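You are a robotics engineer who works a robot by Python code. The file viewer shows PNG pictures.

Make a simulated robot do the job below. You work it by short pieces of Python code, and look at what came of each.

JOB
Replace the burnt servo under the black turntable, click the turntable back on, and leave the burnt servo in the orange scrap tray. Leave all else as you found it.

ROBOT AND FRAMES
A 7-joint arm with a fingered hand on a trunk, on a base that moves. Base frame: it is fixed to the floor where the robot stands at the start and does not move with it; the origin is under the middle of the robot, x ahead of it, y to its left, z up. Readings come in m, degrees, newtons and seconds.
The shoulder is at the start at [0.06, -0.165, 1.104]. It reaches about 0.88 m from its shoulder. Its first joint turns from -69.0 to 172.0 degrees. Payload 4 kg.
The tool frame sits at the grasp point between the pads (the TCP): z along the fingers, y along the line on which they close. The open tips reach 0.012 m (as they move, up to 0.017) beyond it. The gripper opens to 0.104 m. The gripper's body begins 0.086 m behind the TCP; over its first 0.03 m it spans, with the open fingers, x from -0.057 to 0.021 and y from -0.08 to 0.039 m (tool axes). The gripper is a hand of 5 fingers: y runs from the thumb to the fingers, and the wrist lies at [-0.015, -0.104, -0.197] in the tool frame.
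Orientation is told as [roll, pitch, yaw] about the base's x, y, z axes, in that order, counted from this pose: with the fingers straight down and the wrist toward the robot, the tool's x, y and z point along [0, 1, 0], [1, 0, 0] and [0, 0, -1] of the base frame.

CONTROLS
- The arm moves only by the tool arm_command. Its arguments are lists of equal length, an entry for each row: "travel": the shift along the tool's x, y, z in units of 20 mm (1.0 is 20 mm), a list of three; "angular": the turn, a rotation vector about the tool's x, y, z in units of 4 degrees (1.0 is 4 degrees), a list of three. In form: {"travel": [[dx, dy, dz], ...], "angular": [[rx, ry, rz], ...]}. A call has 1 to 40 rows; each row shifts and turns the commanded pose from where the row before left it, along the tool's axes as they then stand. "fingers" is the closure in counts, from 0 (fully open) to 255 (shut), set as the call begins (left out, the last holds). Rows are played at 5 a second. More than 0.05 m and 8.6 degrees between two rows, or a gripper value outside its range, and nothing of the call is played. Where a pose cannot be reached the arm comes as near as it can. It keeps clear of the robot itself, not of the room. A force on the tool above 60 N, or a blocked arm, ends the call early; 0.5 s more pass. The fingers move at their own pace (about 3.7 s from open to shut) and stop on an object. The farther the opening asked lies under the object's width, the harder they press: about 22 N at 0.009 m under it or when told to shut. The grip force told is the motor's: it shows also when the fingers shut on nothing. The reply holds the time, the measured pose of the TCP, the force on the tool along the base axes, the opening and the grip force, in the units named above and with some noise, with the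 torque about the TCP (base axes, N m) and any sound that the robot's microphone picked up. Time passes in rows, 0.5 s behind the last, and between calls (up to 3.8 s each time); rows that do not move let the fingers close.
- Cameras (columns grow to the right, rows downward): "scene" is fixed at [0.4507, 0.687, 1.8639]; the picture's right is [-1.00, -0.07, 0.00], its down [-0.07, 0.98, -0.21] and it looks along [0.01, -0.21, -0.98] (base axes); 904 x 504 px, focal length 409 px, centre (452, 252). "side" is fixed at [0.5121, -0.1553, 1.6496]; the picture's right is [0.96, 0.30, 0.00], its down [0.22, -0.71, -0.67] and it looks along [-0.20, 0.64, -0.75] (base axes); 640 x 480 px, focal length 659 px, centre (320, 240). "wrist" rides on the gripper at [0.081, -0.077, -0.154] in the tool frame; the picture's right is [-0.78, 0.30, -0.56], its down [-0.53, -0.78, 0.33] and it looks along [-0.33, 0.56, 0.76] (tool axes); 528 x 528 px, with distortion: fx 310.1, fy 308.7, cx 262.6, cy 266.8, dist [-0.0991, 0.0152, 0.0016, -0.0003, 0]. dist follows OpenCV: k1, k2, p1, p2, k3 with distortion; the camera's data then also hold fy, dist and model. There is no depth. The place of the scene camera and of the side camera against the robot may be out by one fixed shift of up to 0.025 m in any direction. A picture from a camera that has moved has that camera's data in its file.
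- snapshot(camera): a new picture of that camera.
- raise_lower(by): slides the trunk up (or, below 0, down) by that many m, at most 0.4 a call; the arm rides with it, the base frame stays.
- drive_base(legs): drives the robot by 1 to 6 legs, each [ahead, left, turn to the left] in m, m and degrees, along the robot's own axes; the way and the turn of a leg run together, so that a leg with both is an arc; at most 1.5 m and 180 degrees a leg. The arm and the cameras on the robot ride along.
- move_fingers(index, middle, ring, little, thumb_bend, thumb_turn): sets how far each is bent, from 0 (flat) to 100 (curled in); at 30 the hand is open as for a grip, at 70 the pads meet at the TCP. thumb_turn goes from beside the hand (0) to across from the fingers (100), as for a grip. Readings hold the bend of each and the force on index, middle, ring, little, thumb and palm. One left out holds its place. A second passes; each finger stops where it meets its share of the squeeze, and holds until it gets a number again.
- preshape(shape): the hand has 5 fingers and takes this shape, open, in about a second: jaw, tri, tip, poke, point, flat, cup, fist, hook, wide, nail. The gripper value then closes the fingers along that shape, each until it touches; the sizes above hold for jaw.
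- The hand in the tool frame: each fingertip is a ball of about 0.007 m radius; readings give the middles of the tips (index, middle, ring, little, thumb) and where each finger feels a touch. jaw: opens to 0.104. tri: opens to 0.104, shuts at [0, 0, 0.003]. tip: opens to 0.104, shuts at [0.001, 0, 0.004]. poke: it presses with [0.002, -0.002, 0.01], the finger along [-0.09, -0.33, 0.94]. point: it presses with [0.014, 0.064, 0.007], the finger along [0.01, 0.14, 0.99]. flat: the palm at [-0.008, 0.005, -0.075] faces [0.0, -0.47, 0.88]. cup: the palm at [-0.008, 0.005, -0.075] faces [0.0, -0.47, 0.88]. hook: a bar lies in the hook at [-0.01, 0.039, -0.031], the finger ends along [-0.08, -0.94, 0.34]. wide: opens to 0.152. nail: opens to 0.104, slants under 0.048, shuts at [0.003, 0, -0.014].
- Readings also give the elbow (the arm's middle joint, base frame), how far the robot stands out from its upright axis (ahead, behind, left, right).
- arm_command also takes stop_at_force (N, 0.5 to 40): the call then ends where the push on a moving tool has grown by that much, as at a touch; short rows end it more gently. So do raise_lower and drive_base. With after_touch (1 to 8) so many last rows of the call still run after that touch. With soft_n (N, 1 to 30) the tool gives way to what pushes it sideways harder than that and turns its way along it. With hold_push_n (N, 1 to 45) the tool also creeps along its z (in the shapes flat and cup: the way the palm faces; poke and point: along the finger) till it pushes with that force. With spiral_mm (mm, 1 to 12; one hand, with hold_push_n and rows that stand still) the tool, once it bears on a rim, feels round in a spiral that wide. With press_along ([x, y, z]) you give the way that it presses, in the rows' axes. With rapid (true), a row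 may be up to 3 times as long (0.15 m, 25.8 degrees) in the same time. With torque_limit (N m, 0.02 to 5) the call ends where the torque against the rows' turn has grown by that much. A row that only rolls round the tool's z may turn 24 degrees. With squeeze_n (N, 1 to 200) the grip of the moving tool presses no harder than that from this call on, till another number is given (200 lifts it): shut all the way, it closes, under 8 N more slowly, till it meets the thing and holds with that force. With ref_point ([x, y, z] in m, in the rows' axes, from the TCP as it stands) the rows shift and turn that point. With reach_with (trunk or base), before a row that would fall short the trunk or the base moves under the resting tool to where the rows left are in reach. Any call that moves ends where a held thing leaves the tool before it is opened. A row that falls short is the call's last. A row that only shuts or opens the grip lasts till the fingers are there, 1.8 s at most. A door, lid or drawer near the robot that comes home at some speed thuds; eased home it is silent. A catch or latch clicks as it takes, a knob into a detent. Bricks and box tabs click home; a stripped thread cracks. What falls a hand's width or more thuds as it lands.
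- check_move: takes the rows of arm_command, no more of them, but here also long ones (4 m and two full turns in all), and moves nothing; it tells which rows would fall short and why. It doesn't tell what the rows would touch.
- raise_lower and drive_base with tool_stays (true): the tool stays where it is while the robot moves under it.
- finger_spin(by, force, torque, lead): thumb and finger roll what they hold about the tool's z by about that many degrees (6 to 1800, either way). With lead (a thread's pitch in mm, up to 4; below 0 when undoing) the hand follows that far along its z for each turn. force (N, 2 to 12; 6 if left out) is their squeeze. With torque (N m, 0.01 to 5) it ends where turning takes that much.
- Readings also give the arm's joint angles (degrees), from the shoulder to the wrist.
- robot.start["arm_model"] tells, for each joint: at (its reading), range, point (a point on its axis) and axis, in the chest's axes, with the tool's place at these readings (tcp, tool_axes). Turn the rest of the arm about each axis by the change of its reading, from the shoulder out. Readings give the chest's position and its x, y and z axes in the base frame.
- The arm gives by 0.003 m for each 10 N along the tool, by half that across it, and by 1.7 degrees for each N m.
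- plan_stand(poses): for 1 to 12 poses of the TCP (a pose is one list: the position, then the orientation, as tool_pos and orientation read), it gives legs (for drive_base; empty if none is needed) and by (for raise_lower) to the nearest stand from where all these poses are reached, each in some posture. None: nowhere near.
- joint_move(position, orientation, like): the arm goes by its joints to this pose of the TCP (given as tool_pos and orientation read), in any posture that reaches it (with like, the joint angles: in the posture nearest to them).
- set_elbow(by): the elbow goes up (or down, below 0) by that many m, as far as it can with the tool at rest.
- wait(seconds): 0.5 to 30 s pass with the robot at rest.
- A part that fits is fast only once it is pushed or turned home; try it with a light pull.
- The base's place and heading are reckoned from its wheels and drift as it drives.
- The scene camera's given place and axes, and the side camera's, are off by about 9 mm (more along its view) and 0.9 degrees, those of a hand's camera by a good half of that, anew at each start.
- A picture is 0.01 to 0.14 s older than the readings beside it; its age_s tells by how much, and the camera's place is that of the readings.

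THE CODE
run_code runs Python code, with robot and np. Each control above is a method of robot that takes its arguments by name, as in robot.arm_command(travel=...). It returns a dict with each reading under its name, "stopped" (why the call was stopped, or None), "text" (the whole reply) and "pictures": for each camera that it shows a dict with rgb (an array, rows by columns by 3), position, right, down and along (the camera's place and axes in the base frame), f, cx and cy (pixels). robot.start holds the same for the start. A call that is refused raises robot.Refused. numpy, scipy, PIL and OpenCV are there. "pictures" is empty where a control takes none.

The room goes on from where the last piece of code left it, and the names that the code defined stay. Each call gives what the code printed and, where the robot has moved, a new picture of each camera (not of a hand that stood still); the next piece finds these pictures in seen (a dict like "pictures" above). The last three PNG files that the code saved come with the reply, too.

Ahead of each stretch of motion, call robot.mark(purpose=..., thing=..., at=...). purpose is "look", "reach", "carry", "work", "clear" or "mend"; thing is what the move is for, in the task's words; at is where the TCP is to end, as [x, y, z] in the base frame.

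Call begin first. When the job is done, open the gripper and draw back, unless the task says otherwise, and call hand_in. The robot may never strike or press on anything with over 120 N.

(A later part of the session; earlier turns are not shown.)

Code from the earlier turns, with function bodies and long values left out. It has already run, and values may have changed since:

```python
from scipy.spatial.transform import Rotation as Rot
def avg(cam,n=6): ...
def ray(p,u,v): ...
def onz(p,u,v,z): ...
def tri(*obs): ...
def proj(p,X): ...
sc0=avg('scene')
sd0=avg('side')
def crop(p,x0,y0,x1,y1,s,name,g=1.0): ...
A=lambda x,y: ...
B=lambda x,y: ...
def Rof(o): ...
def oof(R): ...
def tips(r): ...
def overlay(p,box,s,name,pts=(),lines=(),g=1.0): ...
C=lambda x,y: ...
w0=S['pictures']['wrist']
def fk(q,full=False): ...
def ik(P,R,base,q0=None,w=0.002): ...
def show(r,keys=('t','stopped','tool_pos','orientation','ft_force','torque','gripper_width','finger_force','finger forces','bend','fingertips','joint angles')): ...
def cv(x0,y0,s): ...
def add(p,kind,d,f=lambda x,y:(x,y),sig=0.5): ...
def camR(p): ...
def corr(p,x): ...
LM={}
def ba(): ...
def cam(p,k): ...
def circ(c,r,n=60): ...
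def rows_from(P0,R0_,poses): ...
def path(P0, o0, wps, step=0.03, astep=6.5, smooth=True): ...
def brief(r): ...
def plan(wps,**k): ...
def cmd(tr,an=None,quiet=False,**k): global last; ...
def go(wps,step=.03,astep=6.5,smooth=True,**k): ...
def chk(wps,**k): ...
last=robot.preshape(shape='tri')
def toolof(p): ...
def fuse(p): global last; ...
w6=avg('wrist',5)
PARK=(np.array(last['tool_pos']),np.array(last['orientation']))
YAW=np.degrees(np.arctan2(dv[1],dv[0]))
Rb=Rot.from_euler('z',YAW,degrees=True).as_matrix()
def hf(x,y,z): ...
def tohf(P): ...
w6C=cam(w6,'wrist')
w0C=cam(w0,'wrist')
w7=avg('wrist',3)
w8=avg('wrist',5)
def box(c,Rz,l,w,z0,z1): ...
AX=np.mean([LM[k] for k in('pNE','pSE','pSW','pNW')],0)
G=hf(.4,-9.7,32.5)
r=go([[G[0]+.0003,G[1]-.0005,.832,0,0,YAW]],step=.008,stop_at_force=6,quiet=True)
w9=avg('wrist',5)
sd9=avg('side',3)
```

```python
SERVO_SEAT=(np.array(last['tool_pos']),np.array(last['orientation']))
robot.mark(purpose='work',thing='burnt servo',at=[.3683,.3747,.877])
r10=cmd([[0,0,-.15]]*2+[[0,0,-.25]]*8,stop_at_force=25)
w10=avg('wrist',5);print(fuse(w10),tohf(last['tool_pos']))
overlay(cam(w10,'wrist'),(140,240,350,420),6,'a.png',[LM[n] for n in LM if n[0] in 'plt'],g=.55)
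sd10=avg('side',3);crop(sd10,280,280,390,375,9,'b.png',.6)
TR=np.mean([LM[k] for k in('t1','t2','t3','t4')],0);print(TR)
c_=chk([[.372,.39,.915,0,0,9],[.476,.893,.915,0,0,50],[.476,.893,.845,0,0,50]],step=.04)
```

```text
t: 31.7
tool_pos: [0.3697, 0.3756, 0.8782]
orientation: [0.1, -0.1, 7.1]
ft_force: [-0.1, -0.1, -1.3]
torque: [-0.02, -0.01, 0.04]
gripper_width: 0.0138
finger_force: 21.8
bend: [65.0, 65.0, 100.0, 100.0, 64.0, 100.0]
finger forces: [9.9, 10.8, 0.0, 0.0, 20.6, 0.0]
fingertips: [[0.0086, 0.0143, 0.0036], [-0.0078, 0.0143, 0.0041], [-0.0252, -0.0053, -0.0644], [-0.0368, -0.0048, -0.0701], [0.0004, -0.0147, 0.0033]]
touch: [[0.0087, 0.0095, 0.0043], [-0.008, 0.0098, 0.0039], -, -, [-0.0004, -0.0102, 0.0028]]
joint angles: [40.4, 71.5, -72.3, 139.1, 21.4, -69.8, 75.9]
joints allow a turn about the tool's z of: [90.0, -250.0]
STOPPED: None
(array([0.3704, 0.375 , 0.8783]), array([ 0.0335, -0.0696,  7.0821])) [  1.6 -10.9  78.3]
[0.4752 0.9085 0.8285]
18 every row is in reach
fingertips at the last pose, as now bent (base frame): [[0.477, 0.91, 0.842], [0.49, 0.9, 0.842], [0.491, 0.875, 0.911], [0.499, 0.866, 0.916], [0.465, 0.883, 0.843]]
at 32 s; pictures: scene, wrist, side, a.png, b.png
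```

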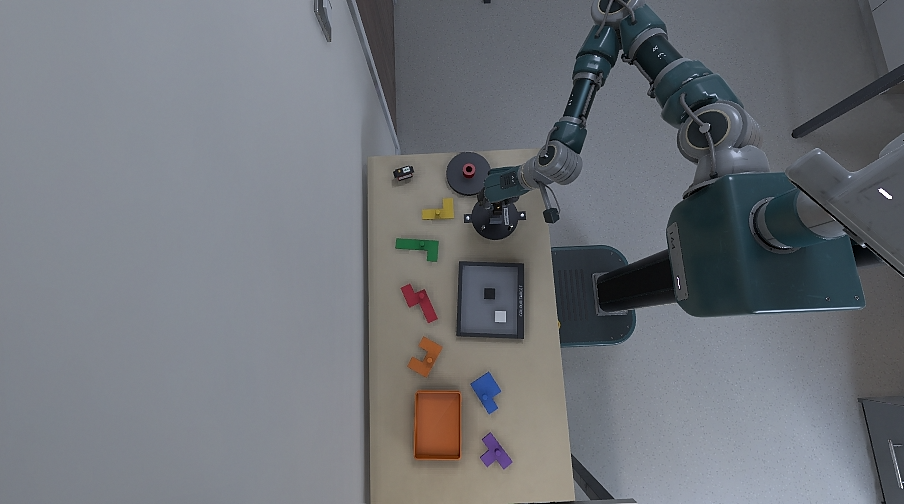

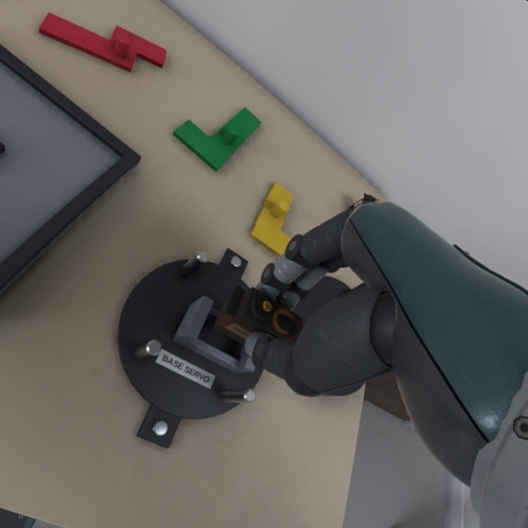

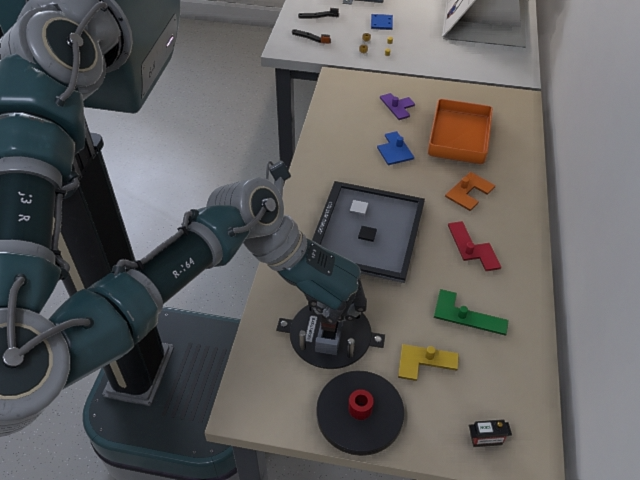

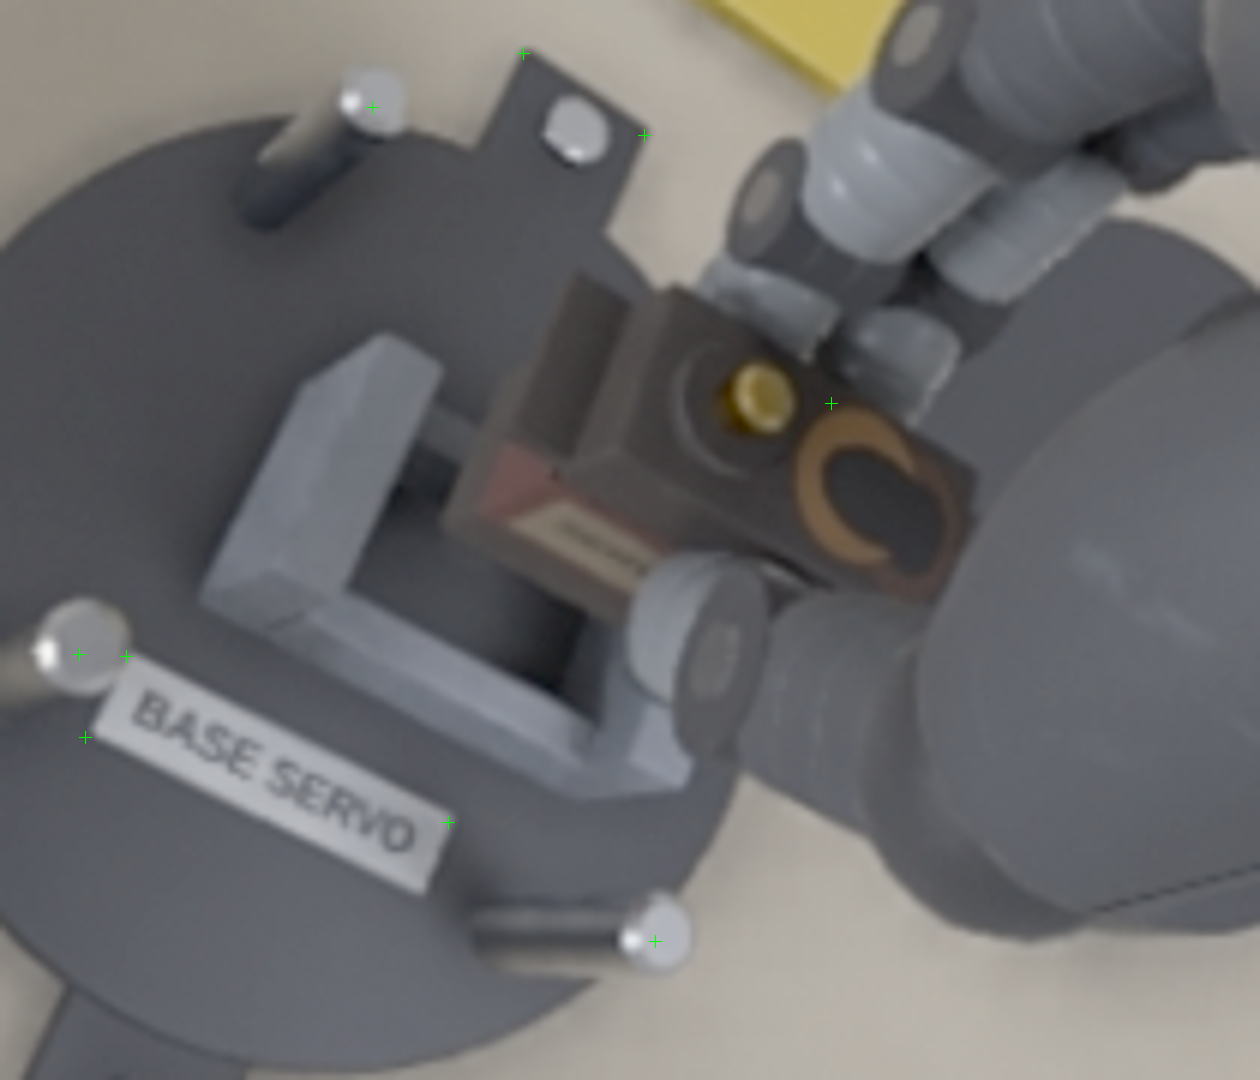

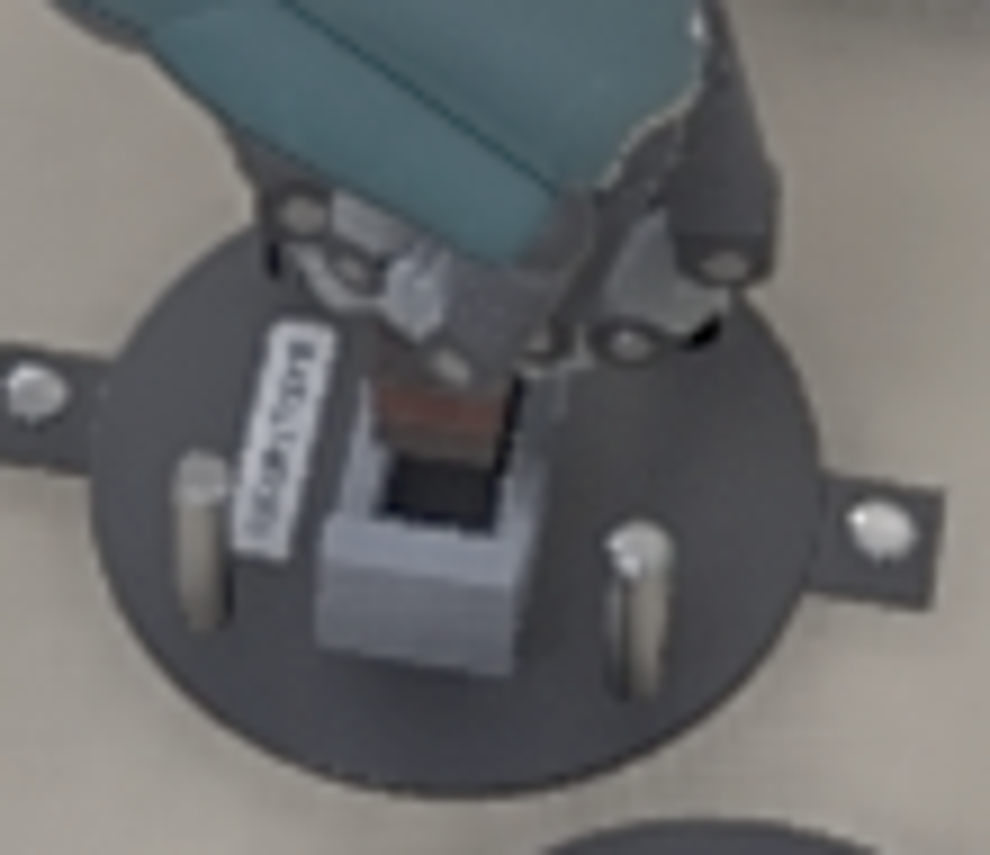

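```python
robot.mark(purpose='carry',thing='burnt servo',at=[.476,.893,.833])
r=go([[.372,.385,.910,0,0,8],[.476,.893,.905,0,0,50],[.476,.893,.848,0,0,50]],step=.036,quiet=True)
print(r['tool_pos'],r['orientation'],r['ft_force'],r['stopped'],r['joint angles'])
if r['stopped'] is None and np.linalg.norm(np.array(r['tool_pos'])-[.476,.893,.848])<.01:
    r11=cmd([[0,0,.15]]*8,stop_at_force=2.5)
w11=avg('wrist',3);print(fuse(w11))
crop(w11,100,180,380,460,4,'a.png',.7)
sd11=avg('side',5);crop(sd11,280,280,390,375,9,'b.png',.6)
sc11=avg('scene',5);crop(sc11,380,140,535,250,7,'c.png',.6)
```

```text
[0.4741, 0.8953, 0.8496] [-0.1, 0.0, 50.0] [0.0, 0.3, -0.8] None [65.4, -16.2, -86.3, 52.1, 45.3, -51.3, 33.1]
t: 38.6
tool_pos: [0.4751, 0.8944, 0.8323]
orientation: [0.1, 0.1, 50.1]
ft_force: [-0.4, -0.6, 0.5]
torque: [0.02, 0.01, 0.02]
gripper_width: 0.0126
finger_force: 22.3
bend: [64.0, 65.0, 100.0, 100.0, 64.0, 100.0]
finger forces: [11.4, 10.1, 0.0, 0.0, 21.5, 0.1]
fingertips: [[0.0092, 0.0134, 0.0042], [-0.0106, 0.0133, 0.0042], [-0.0252, -0.0046, -0.0658], [-0.0368, -0.0048, -0.0701], [0.0001, -0.0159, 0.0034]]
touch: [[0.0087, 0.0106, 0.004], [-0.0103, 0.0087, 0.0043], -, -, [0.0, -0.0109, 0.0033]]
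joint angles: [63.8, -16.7, -86.6, 50.1, 44.5, -49.4, 32.4]
joints allow a turn about the tool's z of: [30.0, -40.0]
stopped in row 8: the force on the tool changed by as much as was asked; the commanded pose now lies on the row's line, as far along as the tool got
STOPPED: stopped in row 8: the force on the tool changed by as much as was asked; the commanded pose now lies on the row's line, as far along as the tool got
(array([0.4751, 0.8935, 0.8326]), array([-0.0236,  0.1321, 49.9886]))
at 39 s; pictures: scene, wrist, side, a.png, b.png, c.png
```

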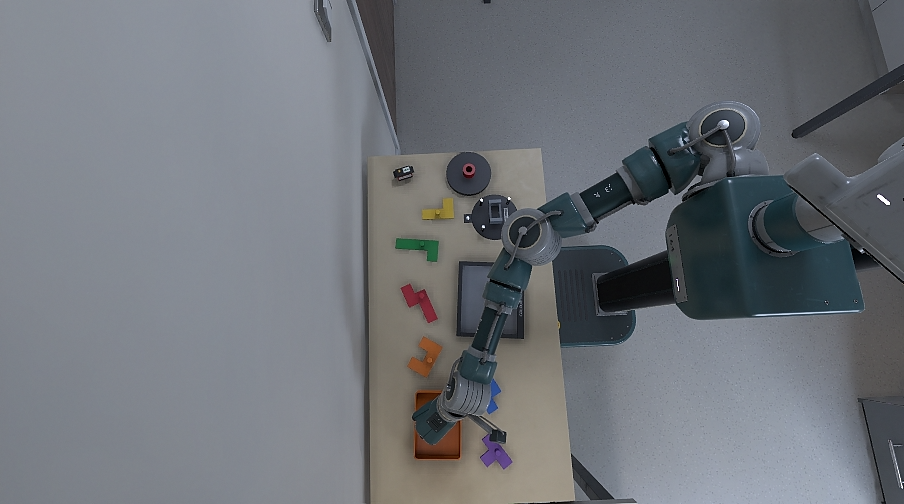

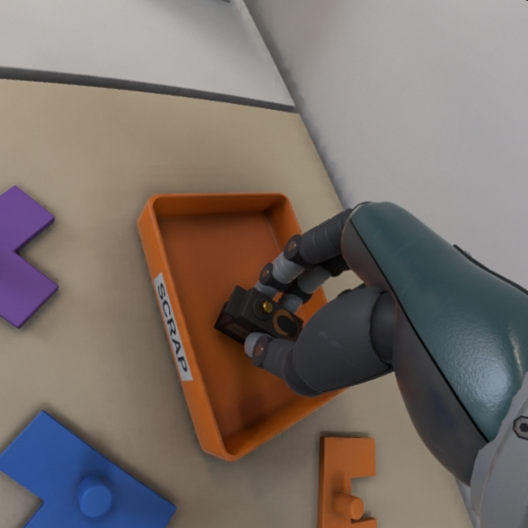

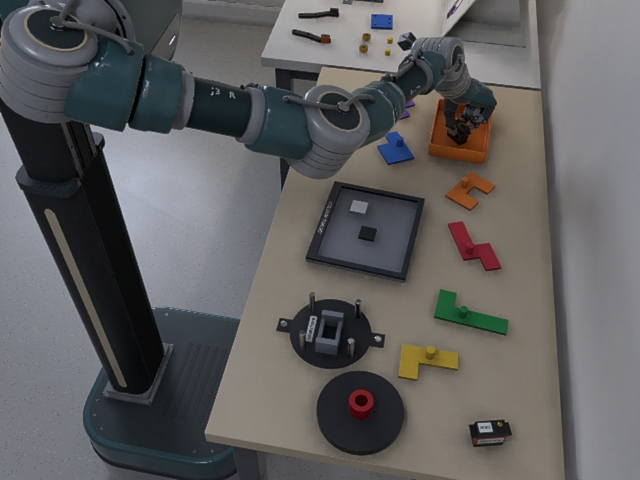

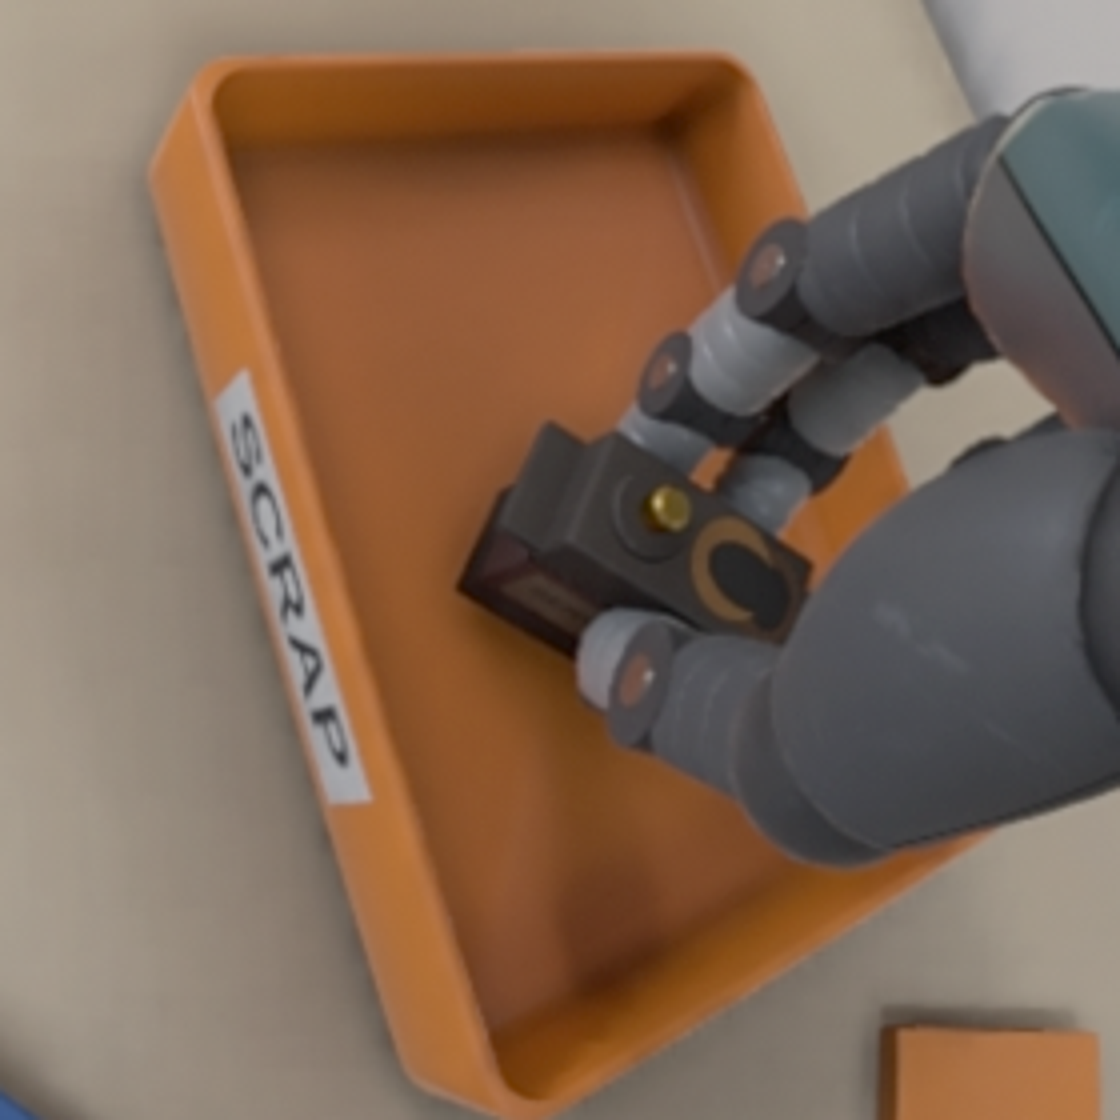

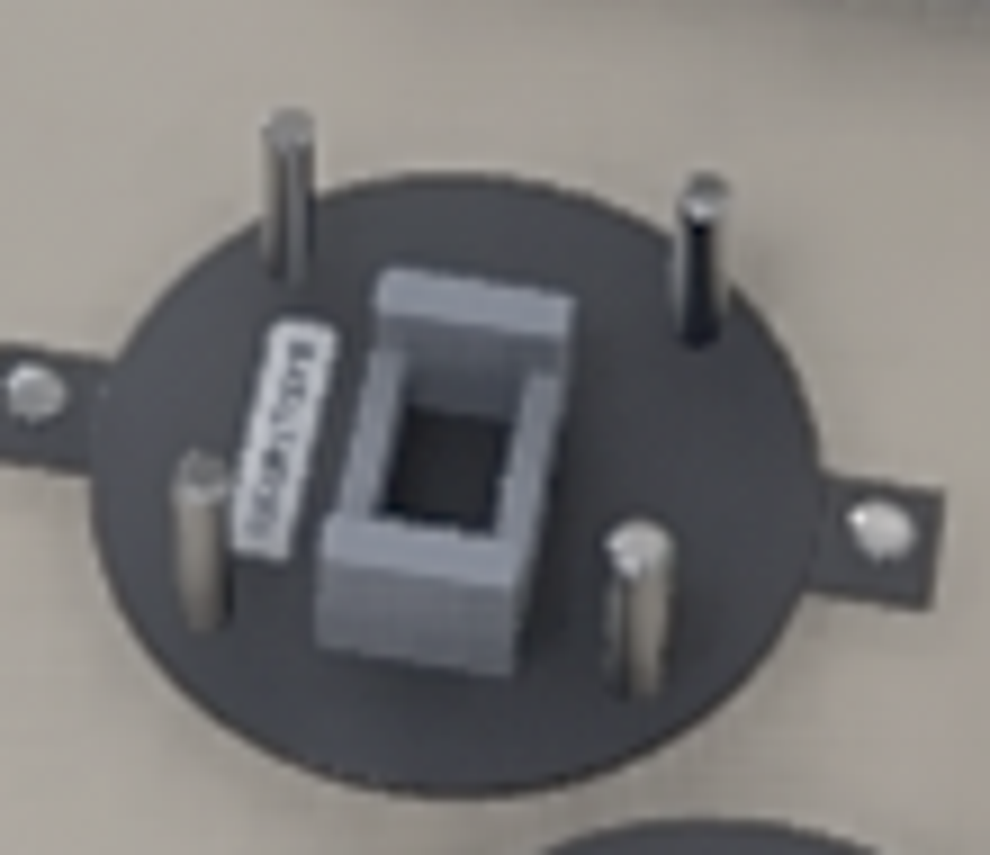

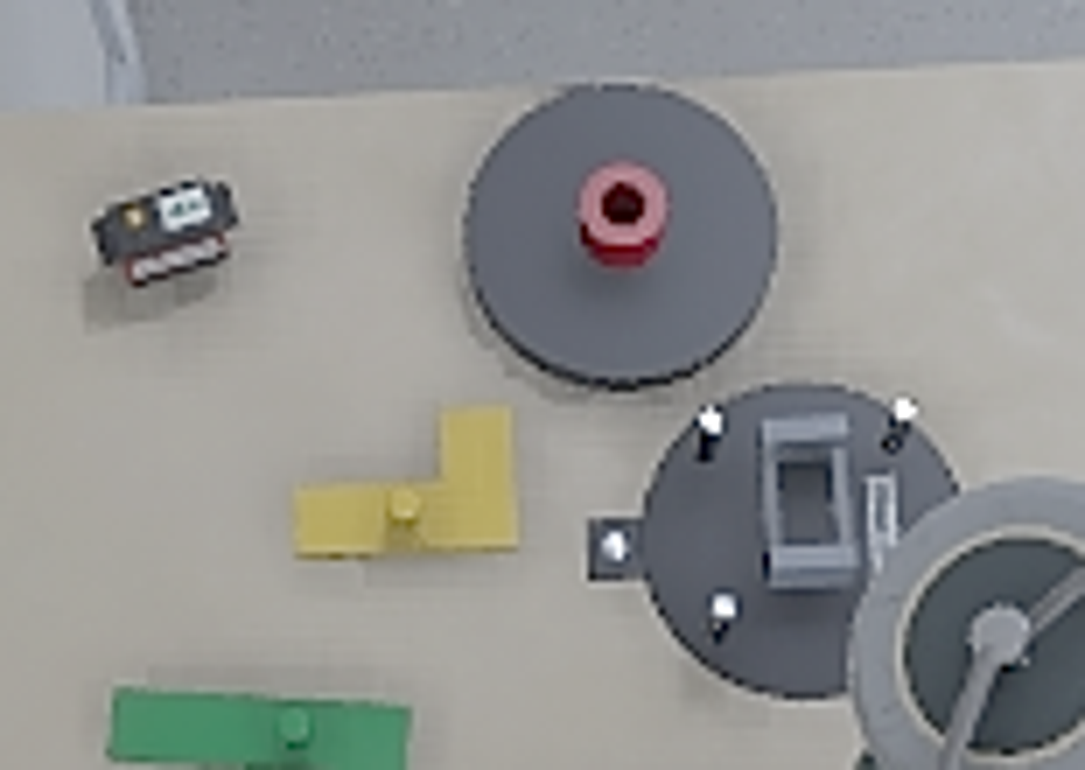

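```python
sdC=cam(sd0,'side');scC=cam(sc0,'scene')
f=cv(455,405,14)
pts=[onz(sdC,*f(*uv),.8285) for uv in[(193,280),(750,238),(797,412)]];print(pts,np.linalg.norm(pts[1]-pts[0]),np.linalg.norm(pts[2]-pts[1]))
dv=pts[1]-pts[0];NA=np.degrees(np.arctan2(dv[1],dv[0]));NC=(pts[0]+pts[2])/2;NC[2]=.7995;print(NA,NC)
def servo_lines(c,R):
    # R columns: across, along (toward the shaft), up; c: middle of the bottom
    L=box(c,R,.040,.020,0,.036)+box(c,R,.054,.0185,.0265,.0285)[1:2]
    L.append(np.array(c)+circ([0,.010,.0435],.003,20)@R.T)
    return L
Rz=lambda a:Rot.from_euler('z',a,degrees=True).as_matrix()
overlay(sdC,(455,405,525,460),14,'a.png',[],servo_lines(NC,Rz(NA-90)),g=.7)
overlay(cam(w9,'wrist'),(360,160,430,220),14,'b.png',[],servo_lines(NC,Rz(NA-90)),g=.7)
overlay(cam(w6,'wrist'),(30,110,150,260),7,'c.png',[],servo_lines(hf(.4,-9.8,1.8),Rb),g=.6)
NY=NA-90
WP=[[.475,.8935,.875,0,0,50],[.475,.80,.90,0,0,35],[.545,.38,.90,0,0,-55],[NC[0],NC[1],.885,0,0,NY],[NC[0],NC[1],.865,0,0,NY]]
pp=path(last['tool_pos'],last['orientation'],WP,step=.036)
print([tohf(P+R@np.array([.088,-.088,-.17]))[0] for P,R in pp])
c_=chk(WP,step=.036)
X,_=tri((cam(sd0,'side'),279,196),(cam(sc0,'scene'),547,221));P,R=toolof(w9);print('camera box in tool',R.T@(X-P))
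```

```text
[array([0.5892, 0.2839, 0.8285]), array([0.6389, 0.3043, 0.8285]), array([0.6452, 0.288 , 0.8285])] 0.05369392235501637 0.01751312688049214
22.326866330079053 [0.6172 0.286  0.7995]
[np.float64(44.2), np.float64(43.1), np.float64(41.2), np.float64(39.2), np.float64(40.2), np.float64(44.4), np.float64(52.0), np.float64(60.9), np.float64(71.1), np.float64(82.4), np.float64(94.7), np.float64(107.8), np.float64(121.7), np.float64(136.1), np.float64(151.0), np.float64(166.1), np.float64(181.2), np.float64(196.3), np.float64(214.5), np.float64(236.2), np.float64(261.3), np.float64(281.7), np.float64(293.7), np.float64(297.3)]
24 every row is in reach
fingertips at the last pose, as now bent (base frame): [[0.63, 0.277, 0.859], [0.612, 0.271, 0.859], [0.592, 0.282, 0.929], [0.58, 0.278, 0.933], [0.611, 0.301, 0.86]]
camera box in tool [ 0.0829 -0.0862 -0.1718]
at 39 s; pictures: scene, wrist, side, a.png, b.png, c.png
```

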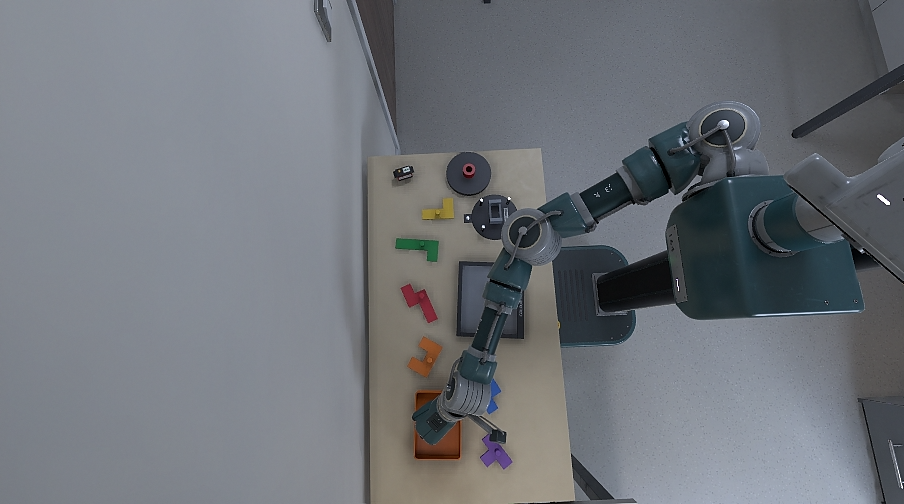

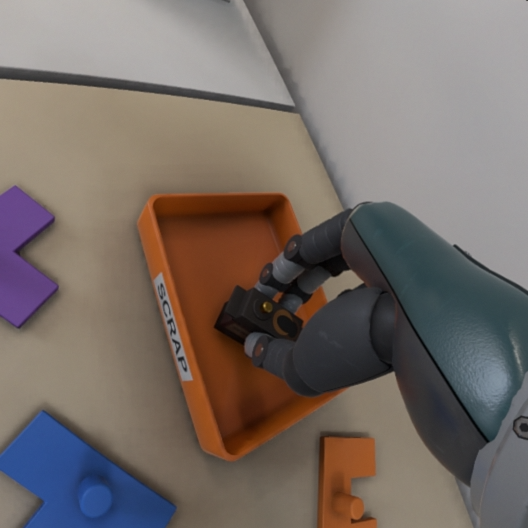

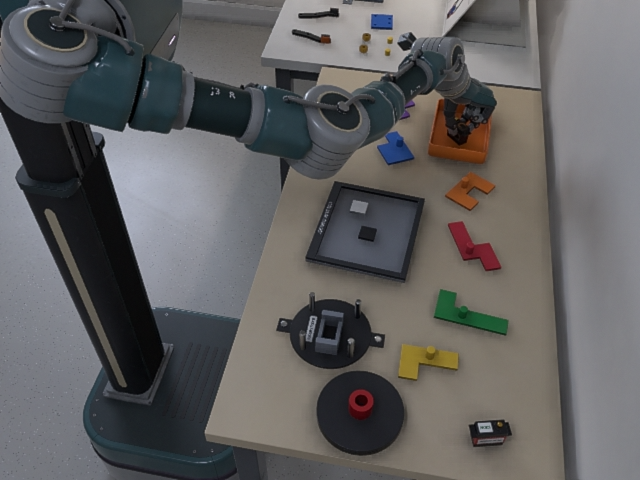

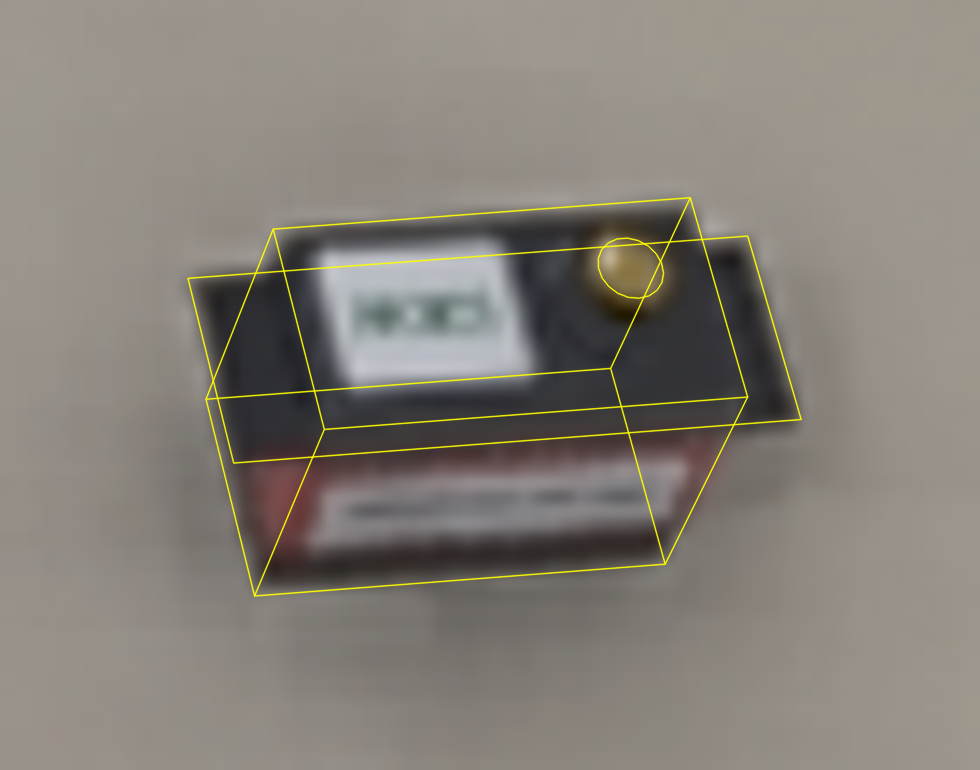

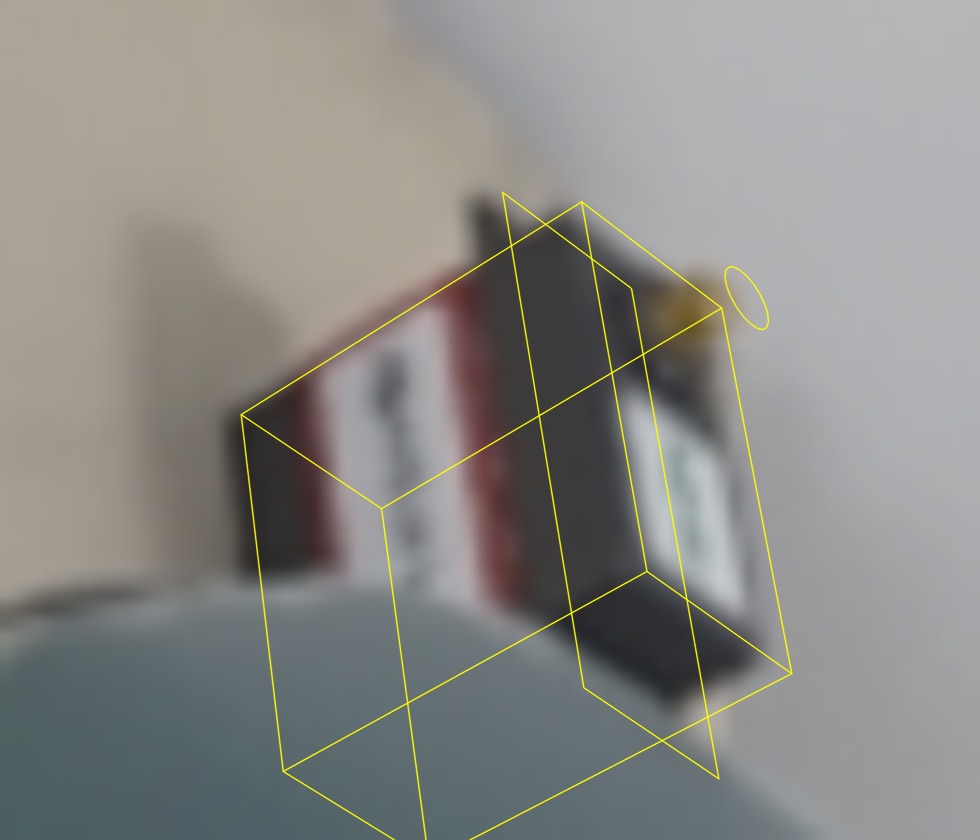

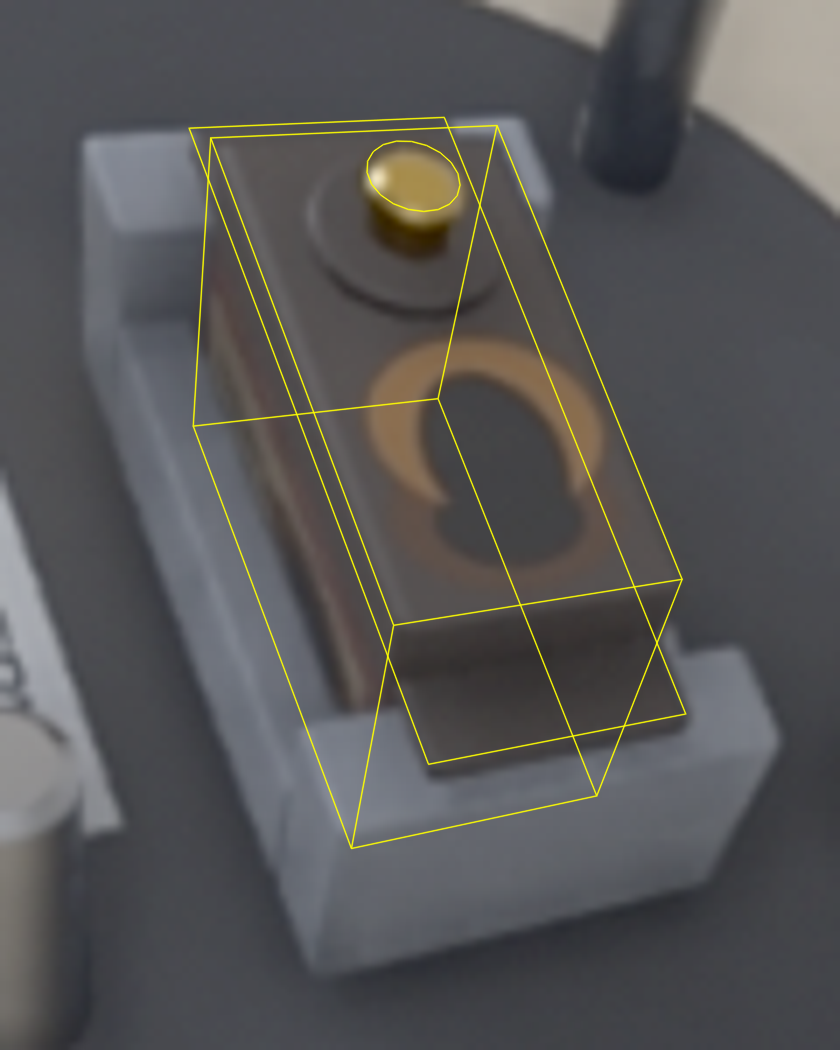

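```python
robot.mark(purpose='clear',thing='burnt servo',at=[.475,.8935,.833])
r=cmd([[0,0,0]],fingers=155,quiet=True);print(r['gripper_width'],r['ft_force'],r['tool_pos'])
fuse(avg('wrist',1))
NY=-68
robot.mark(purpose='reach',thing='new servo',at=[.617,.286,.830])
WP=[[.475,.8935,.885,0,0,50],[.475,.80,.905,0,0,35],[.545,.38,.90,0,0,-55],[.612,.288,.885,0,0,NY],[.616,.286,.863,0,0,NY]]
if r['gripper_width']>.034: r12=go(WP,step=.034)
w12=avg('wrist',5);print(fuse(w12))
overlay(cam(w12,'wrist'),(170,240,350,420),6,'a.png',list(tips(last)),servo_lines(NC,Rz(NA-90)),g=.6)
```

```text
0.0412 [-0.3, 0.2, -0.5] [0.4751, 0.8943, 0.8324]
t: 46.5
tool_pos: [0.6152, 0.2869, 0.8614]
orientation: [0.3, 0.2, -68.0]
ft_force: [-0.7, -0.3, -0.4]
torque: [-0.03, 0.02, -0.03]
gripper_width: 0.0412
finger_force: 0.0
bend: [54.0, 55.0, 95.0, 96.0, 54.0, 100.0]
finger forces: [0.0, 0.0, 0.0, 0.1, 0.1, 0.0]
fingertips: [[0.0097, 0.027, 0.0047], [-0.009, 0.0269, 0.004], [-0.025, -0.0073, -0.0562], [-0.0357, -0.008, -0.0611], [0.0004, -0.0288, 0.0029]]
joint angles: [61.6, 39.4, -71.7, 76.6, 34.1, -96.8, 108.9]
joints allow a turn about the tool's z of: [70.0, -170.0]
STOPPED: None
(array([0.6159, 0.2867, 0.8609]), array([  0.2062,   0.2532, -68.0453]))
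at 47 s; pictures: scene, wrist, side, a.png
```

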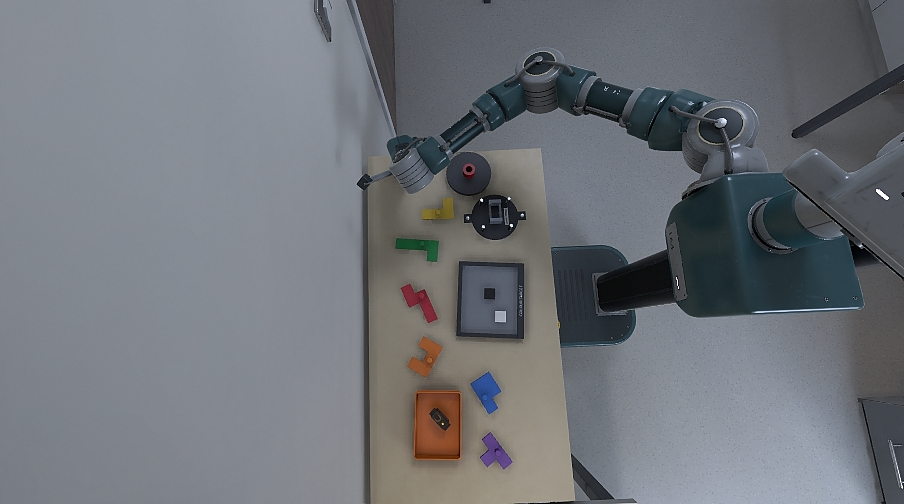

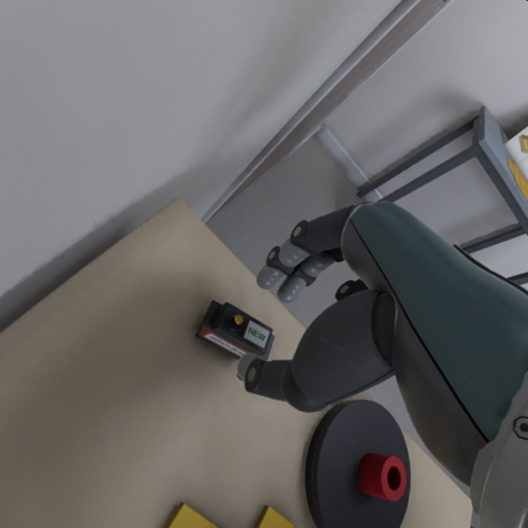

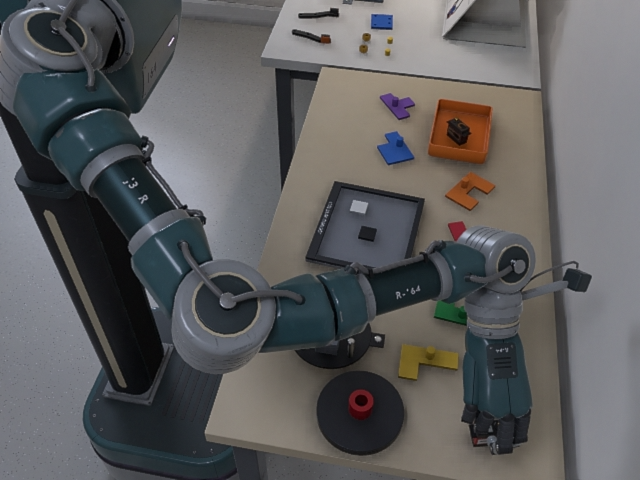

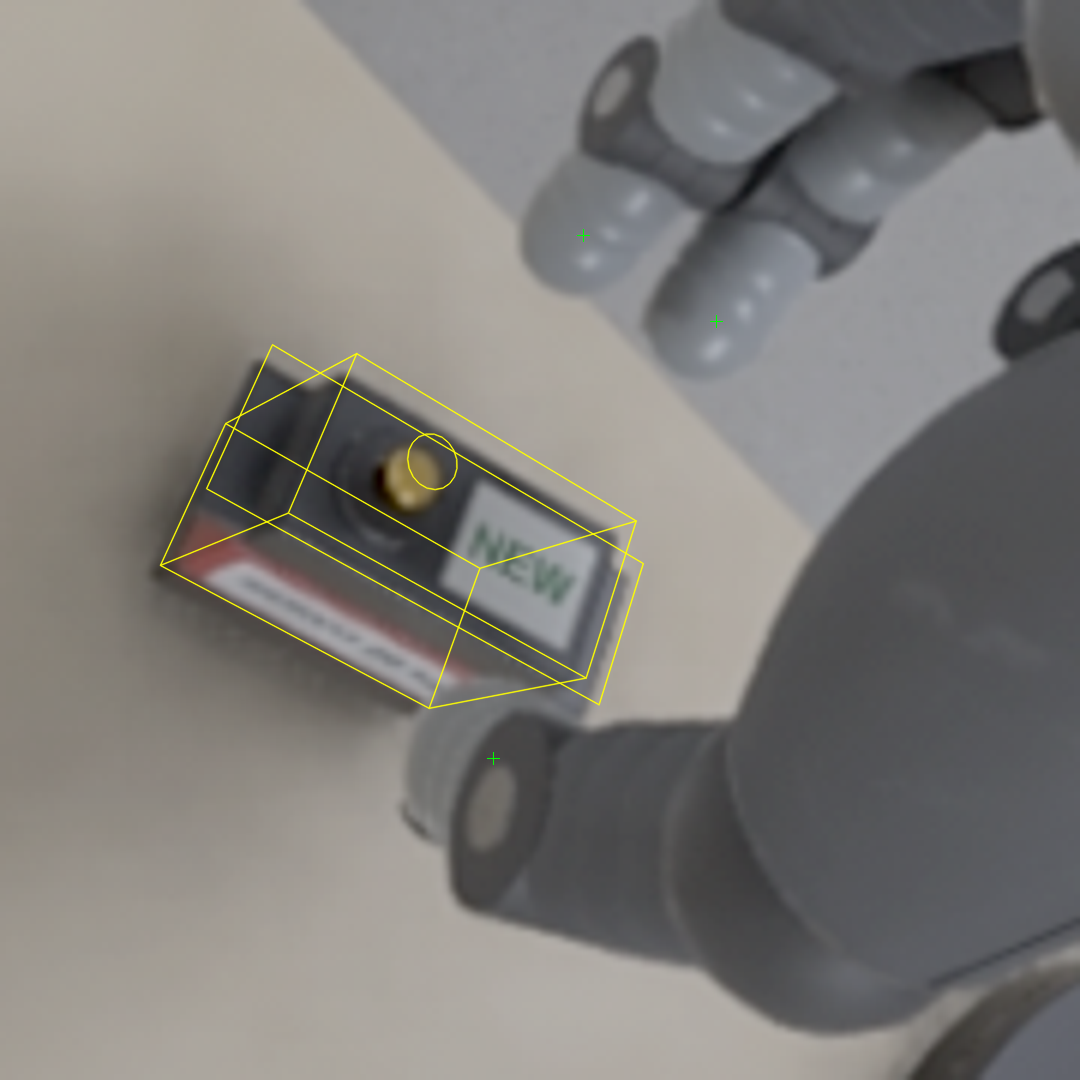

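```python
g=cv(170,240,6);wC=cam(w12,'wrist')
sp=onz(wC,*g(412,477),.842);fl=onz(wC,*g(255,360),.827);bt=onz(wC,*g(152,573),.7995)
Rn=Rz(NY)
cands=np.array([sp-Rn@[0,.010,0],fl-Rn@[.009,.027,0],bt-Rn@[-.010,.020,0]]);print(cands)
C2=cands.mean(0);tgt=C2-Rn@[0,.0005,0]+(np.array(last['tool_pos'])-toolof(w12)[0]);print(tgt)
r=go([[tgt[0],tgt[1],.8295,0,0,NY]],step=.008,stop_at_force=6,quiet=True);print(r['tool_pos'],r['orientation'],r['ft_force'],r['stopped'])
w13a=avg('wrist',3)
if r['stopped'] is None:
    r13=cmd([[0,0,0]]*2,fingers=255)
w13=avg('wrist',5);print(fuse(w13))
crop(w13,190,260,330,380,8,'a.png',.55);crop(w10,190,260,330,380,8,'b.png',.55);crop(w13a,190,260,330,380,8,'c.png',.55)
```

```text
[[0.6173 0.2886 0.842 ]
 [0.6171 0.2883 0.827 ]
 [0.617  0.2875 0.7995]]
[0.6159 0.2881 0.8233]
[0.6156, 0.2888, 0.8299] [-0.5, 0.1, -68.1] [0.0, 0.7, -0.2] None
t: 50.7
tool_pos: [0.6157, 0.2886, 0.8301]
orientation: [-0.5, 0.1, -68.1]
ft_force: [-0.3, 0.0, -0.4]
mean force: [0.11, -0.41, 0.1]
torque: [-0.01, 0.0, 0.0]
gripper_width: 0.014
finger_force: 22.0
bend: [65.0, 65.0, 100.0, 100.0, 63.0, 100.0]
finger forces: [9.1, 10.9, 0.0, 0.0, 20.0, 0.0]
fingertips: [[0.0093, 0.0141, 0.0043], [-0.0082, 0.0122, 0.004], [-0.0254, -0.0056, -0.0631], [-0.0359, -0.0066, -0.0677], [0.0002, -0.0156, 0.002]]
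touch: [[0.0094, 0.0087, 0.0033], [-0.0085, 0.0091, 0.0045], -, -, [-0.0009, -0.0112, 0.0032]]
joint angles: [60.2, 37.5, -73.9, 73.0, 33.5, -93.7, 110.1]
joints allow a turn about the tool's z of: [60.0, -170.0]
STOPPED: None
(array([0.6154, 0.2887, 0.8306]), array([ -0.5646,   0.0619, -68.1408]))
at 51 s; pictures: scene, wrist, side, a.png, b.png, c.png
```

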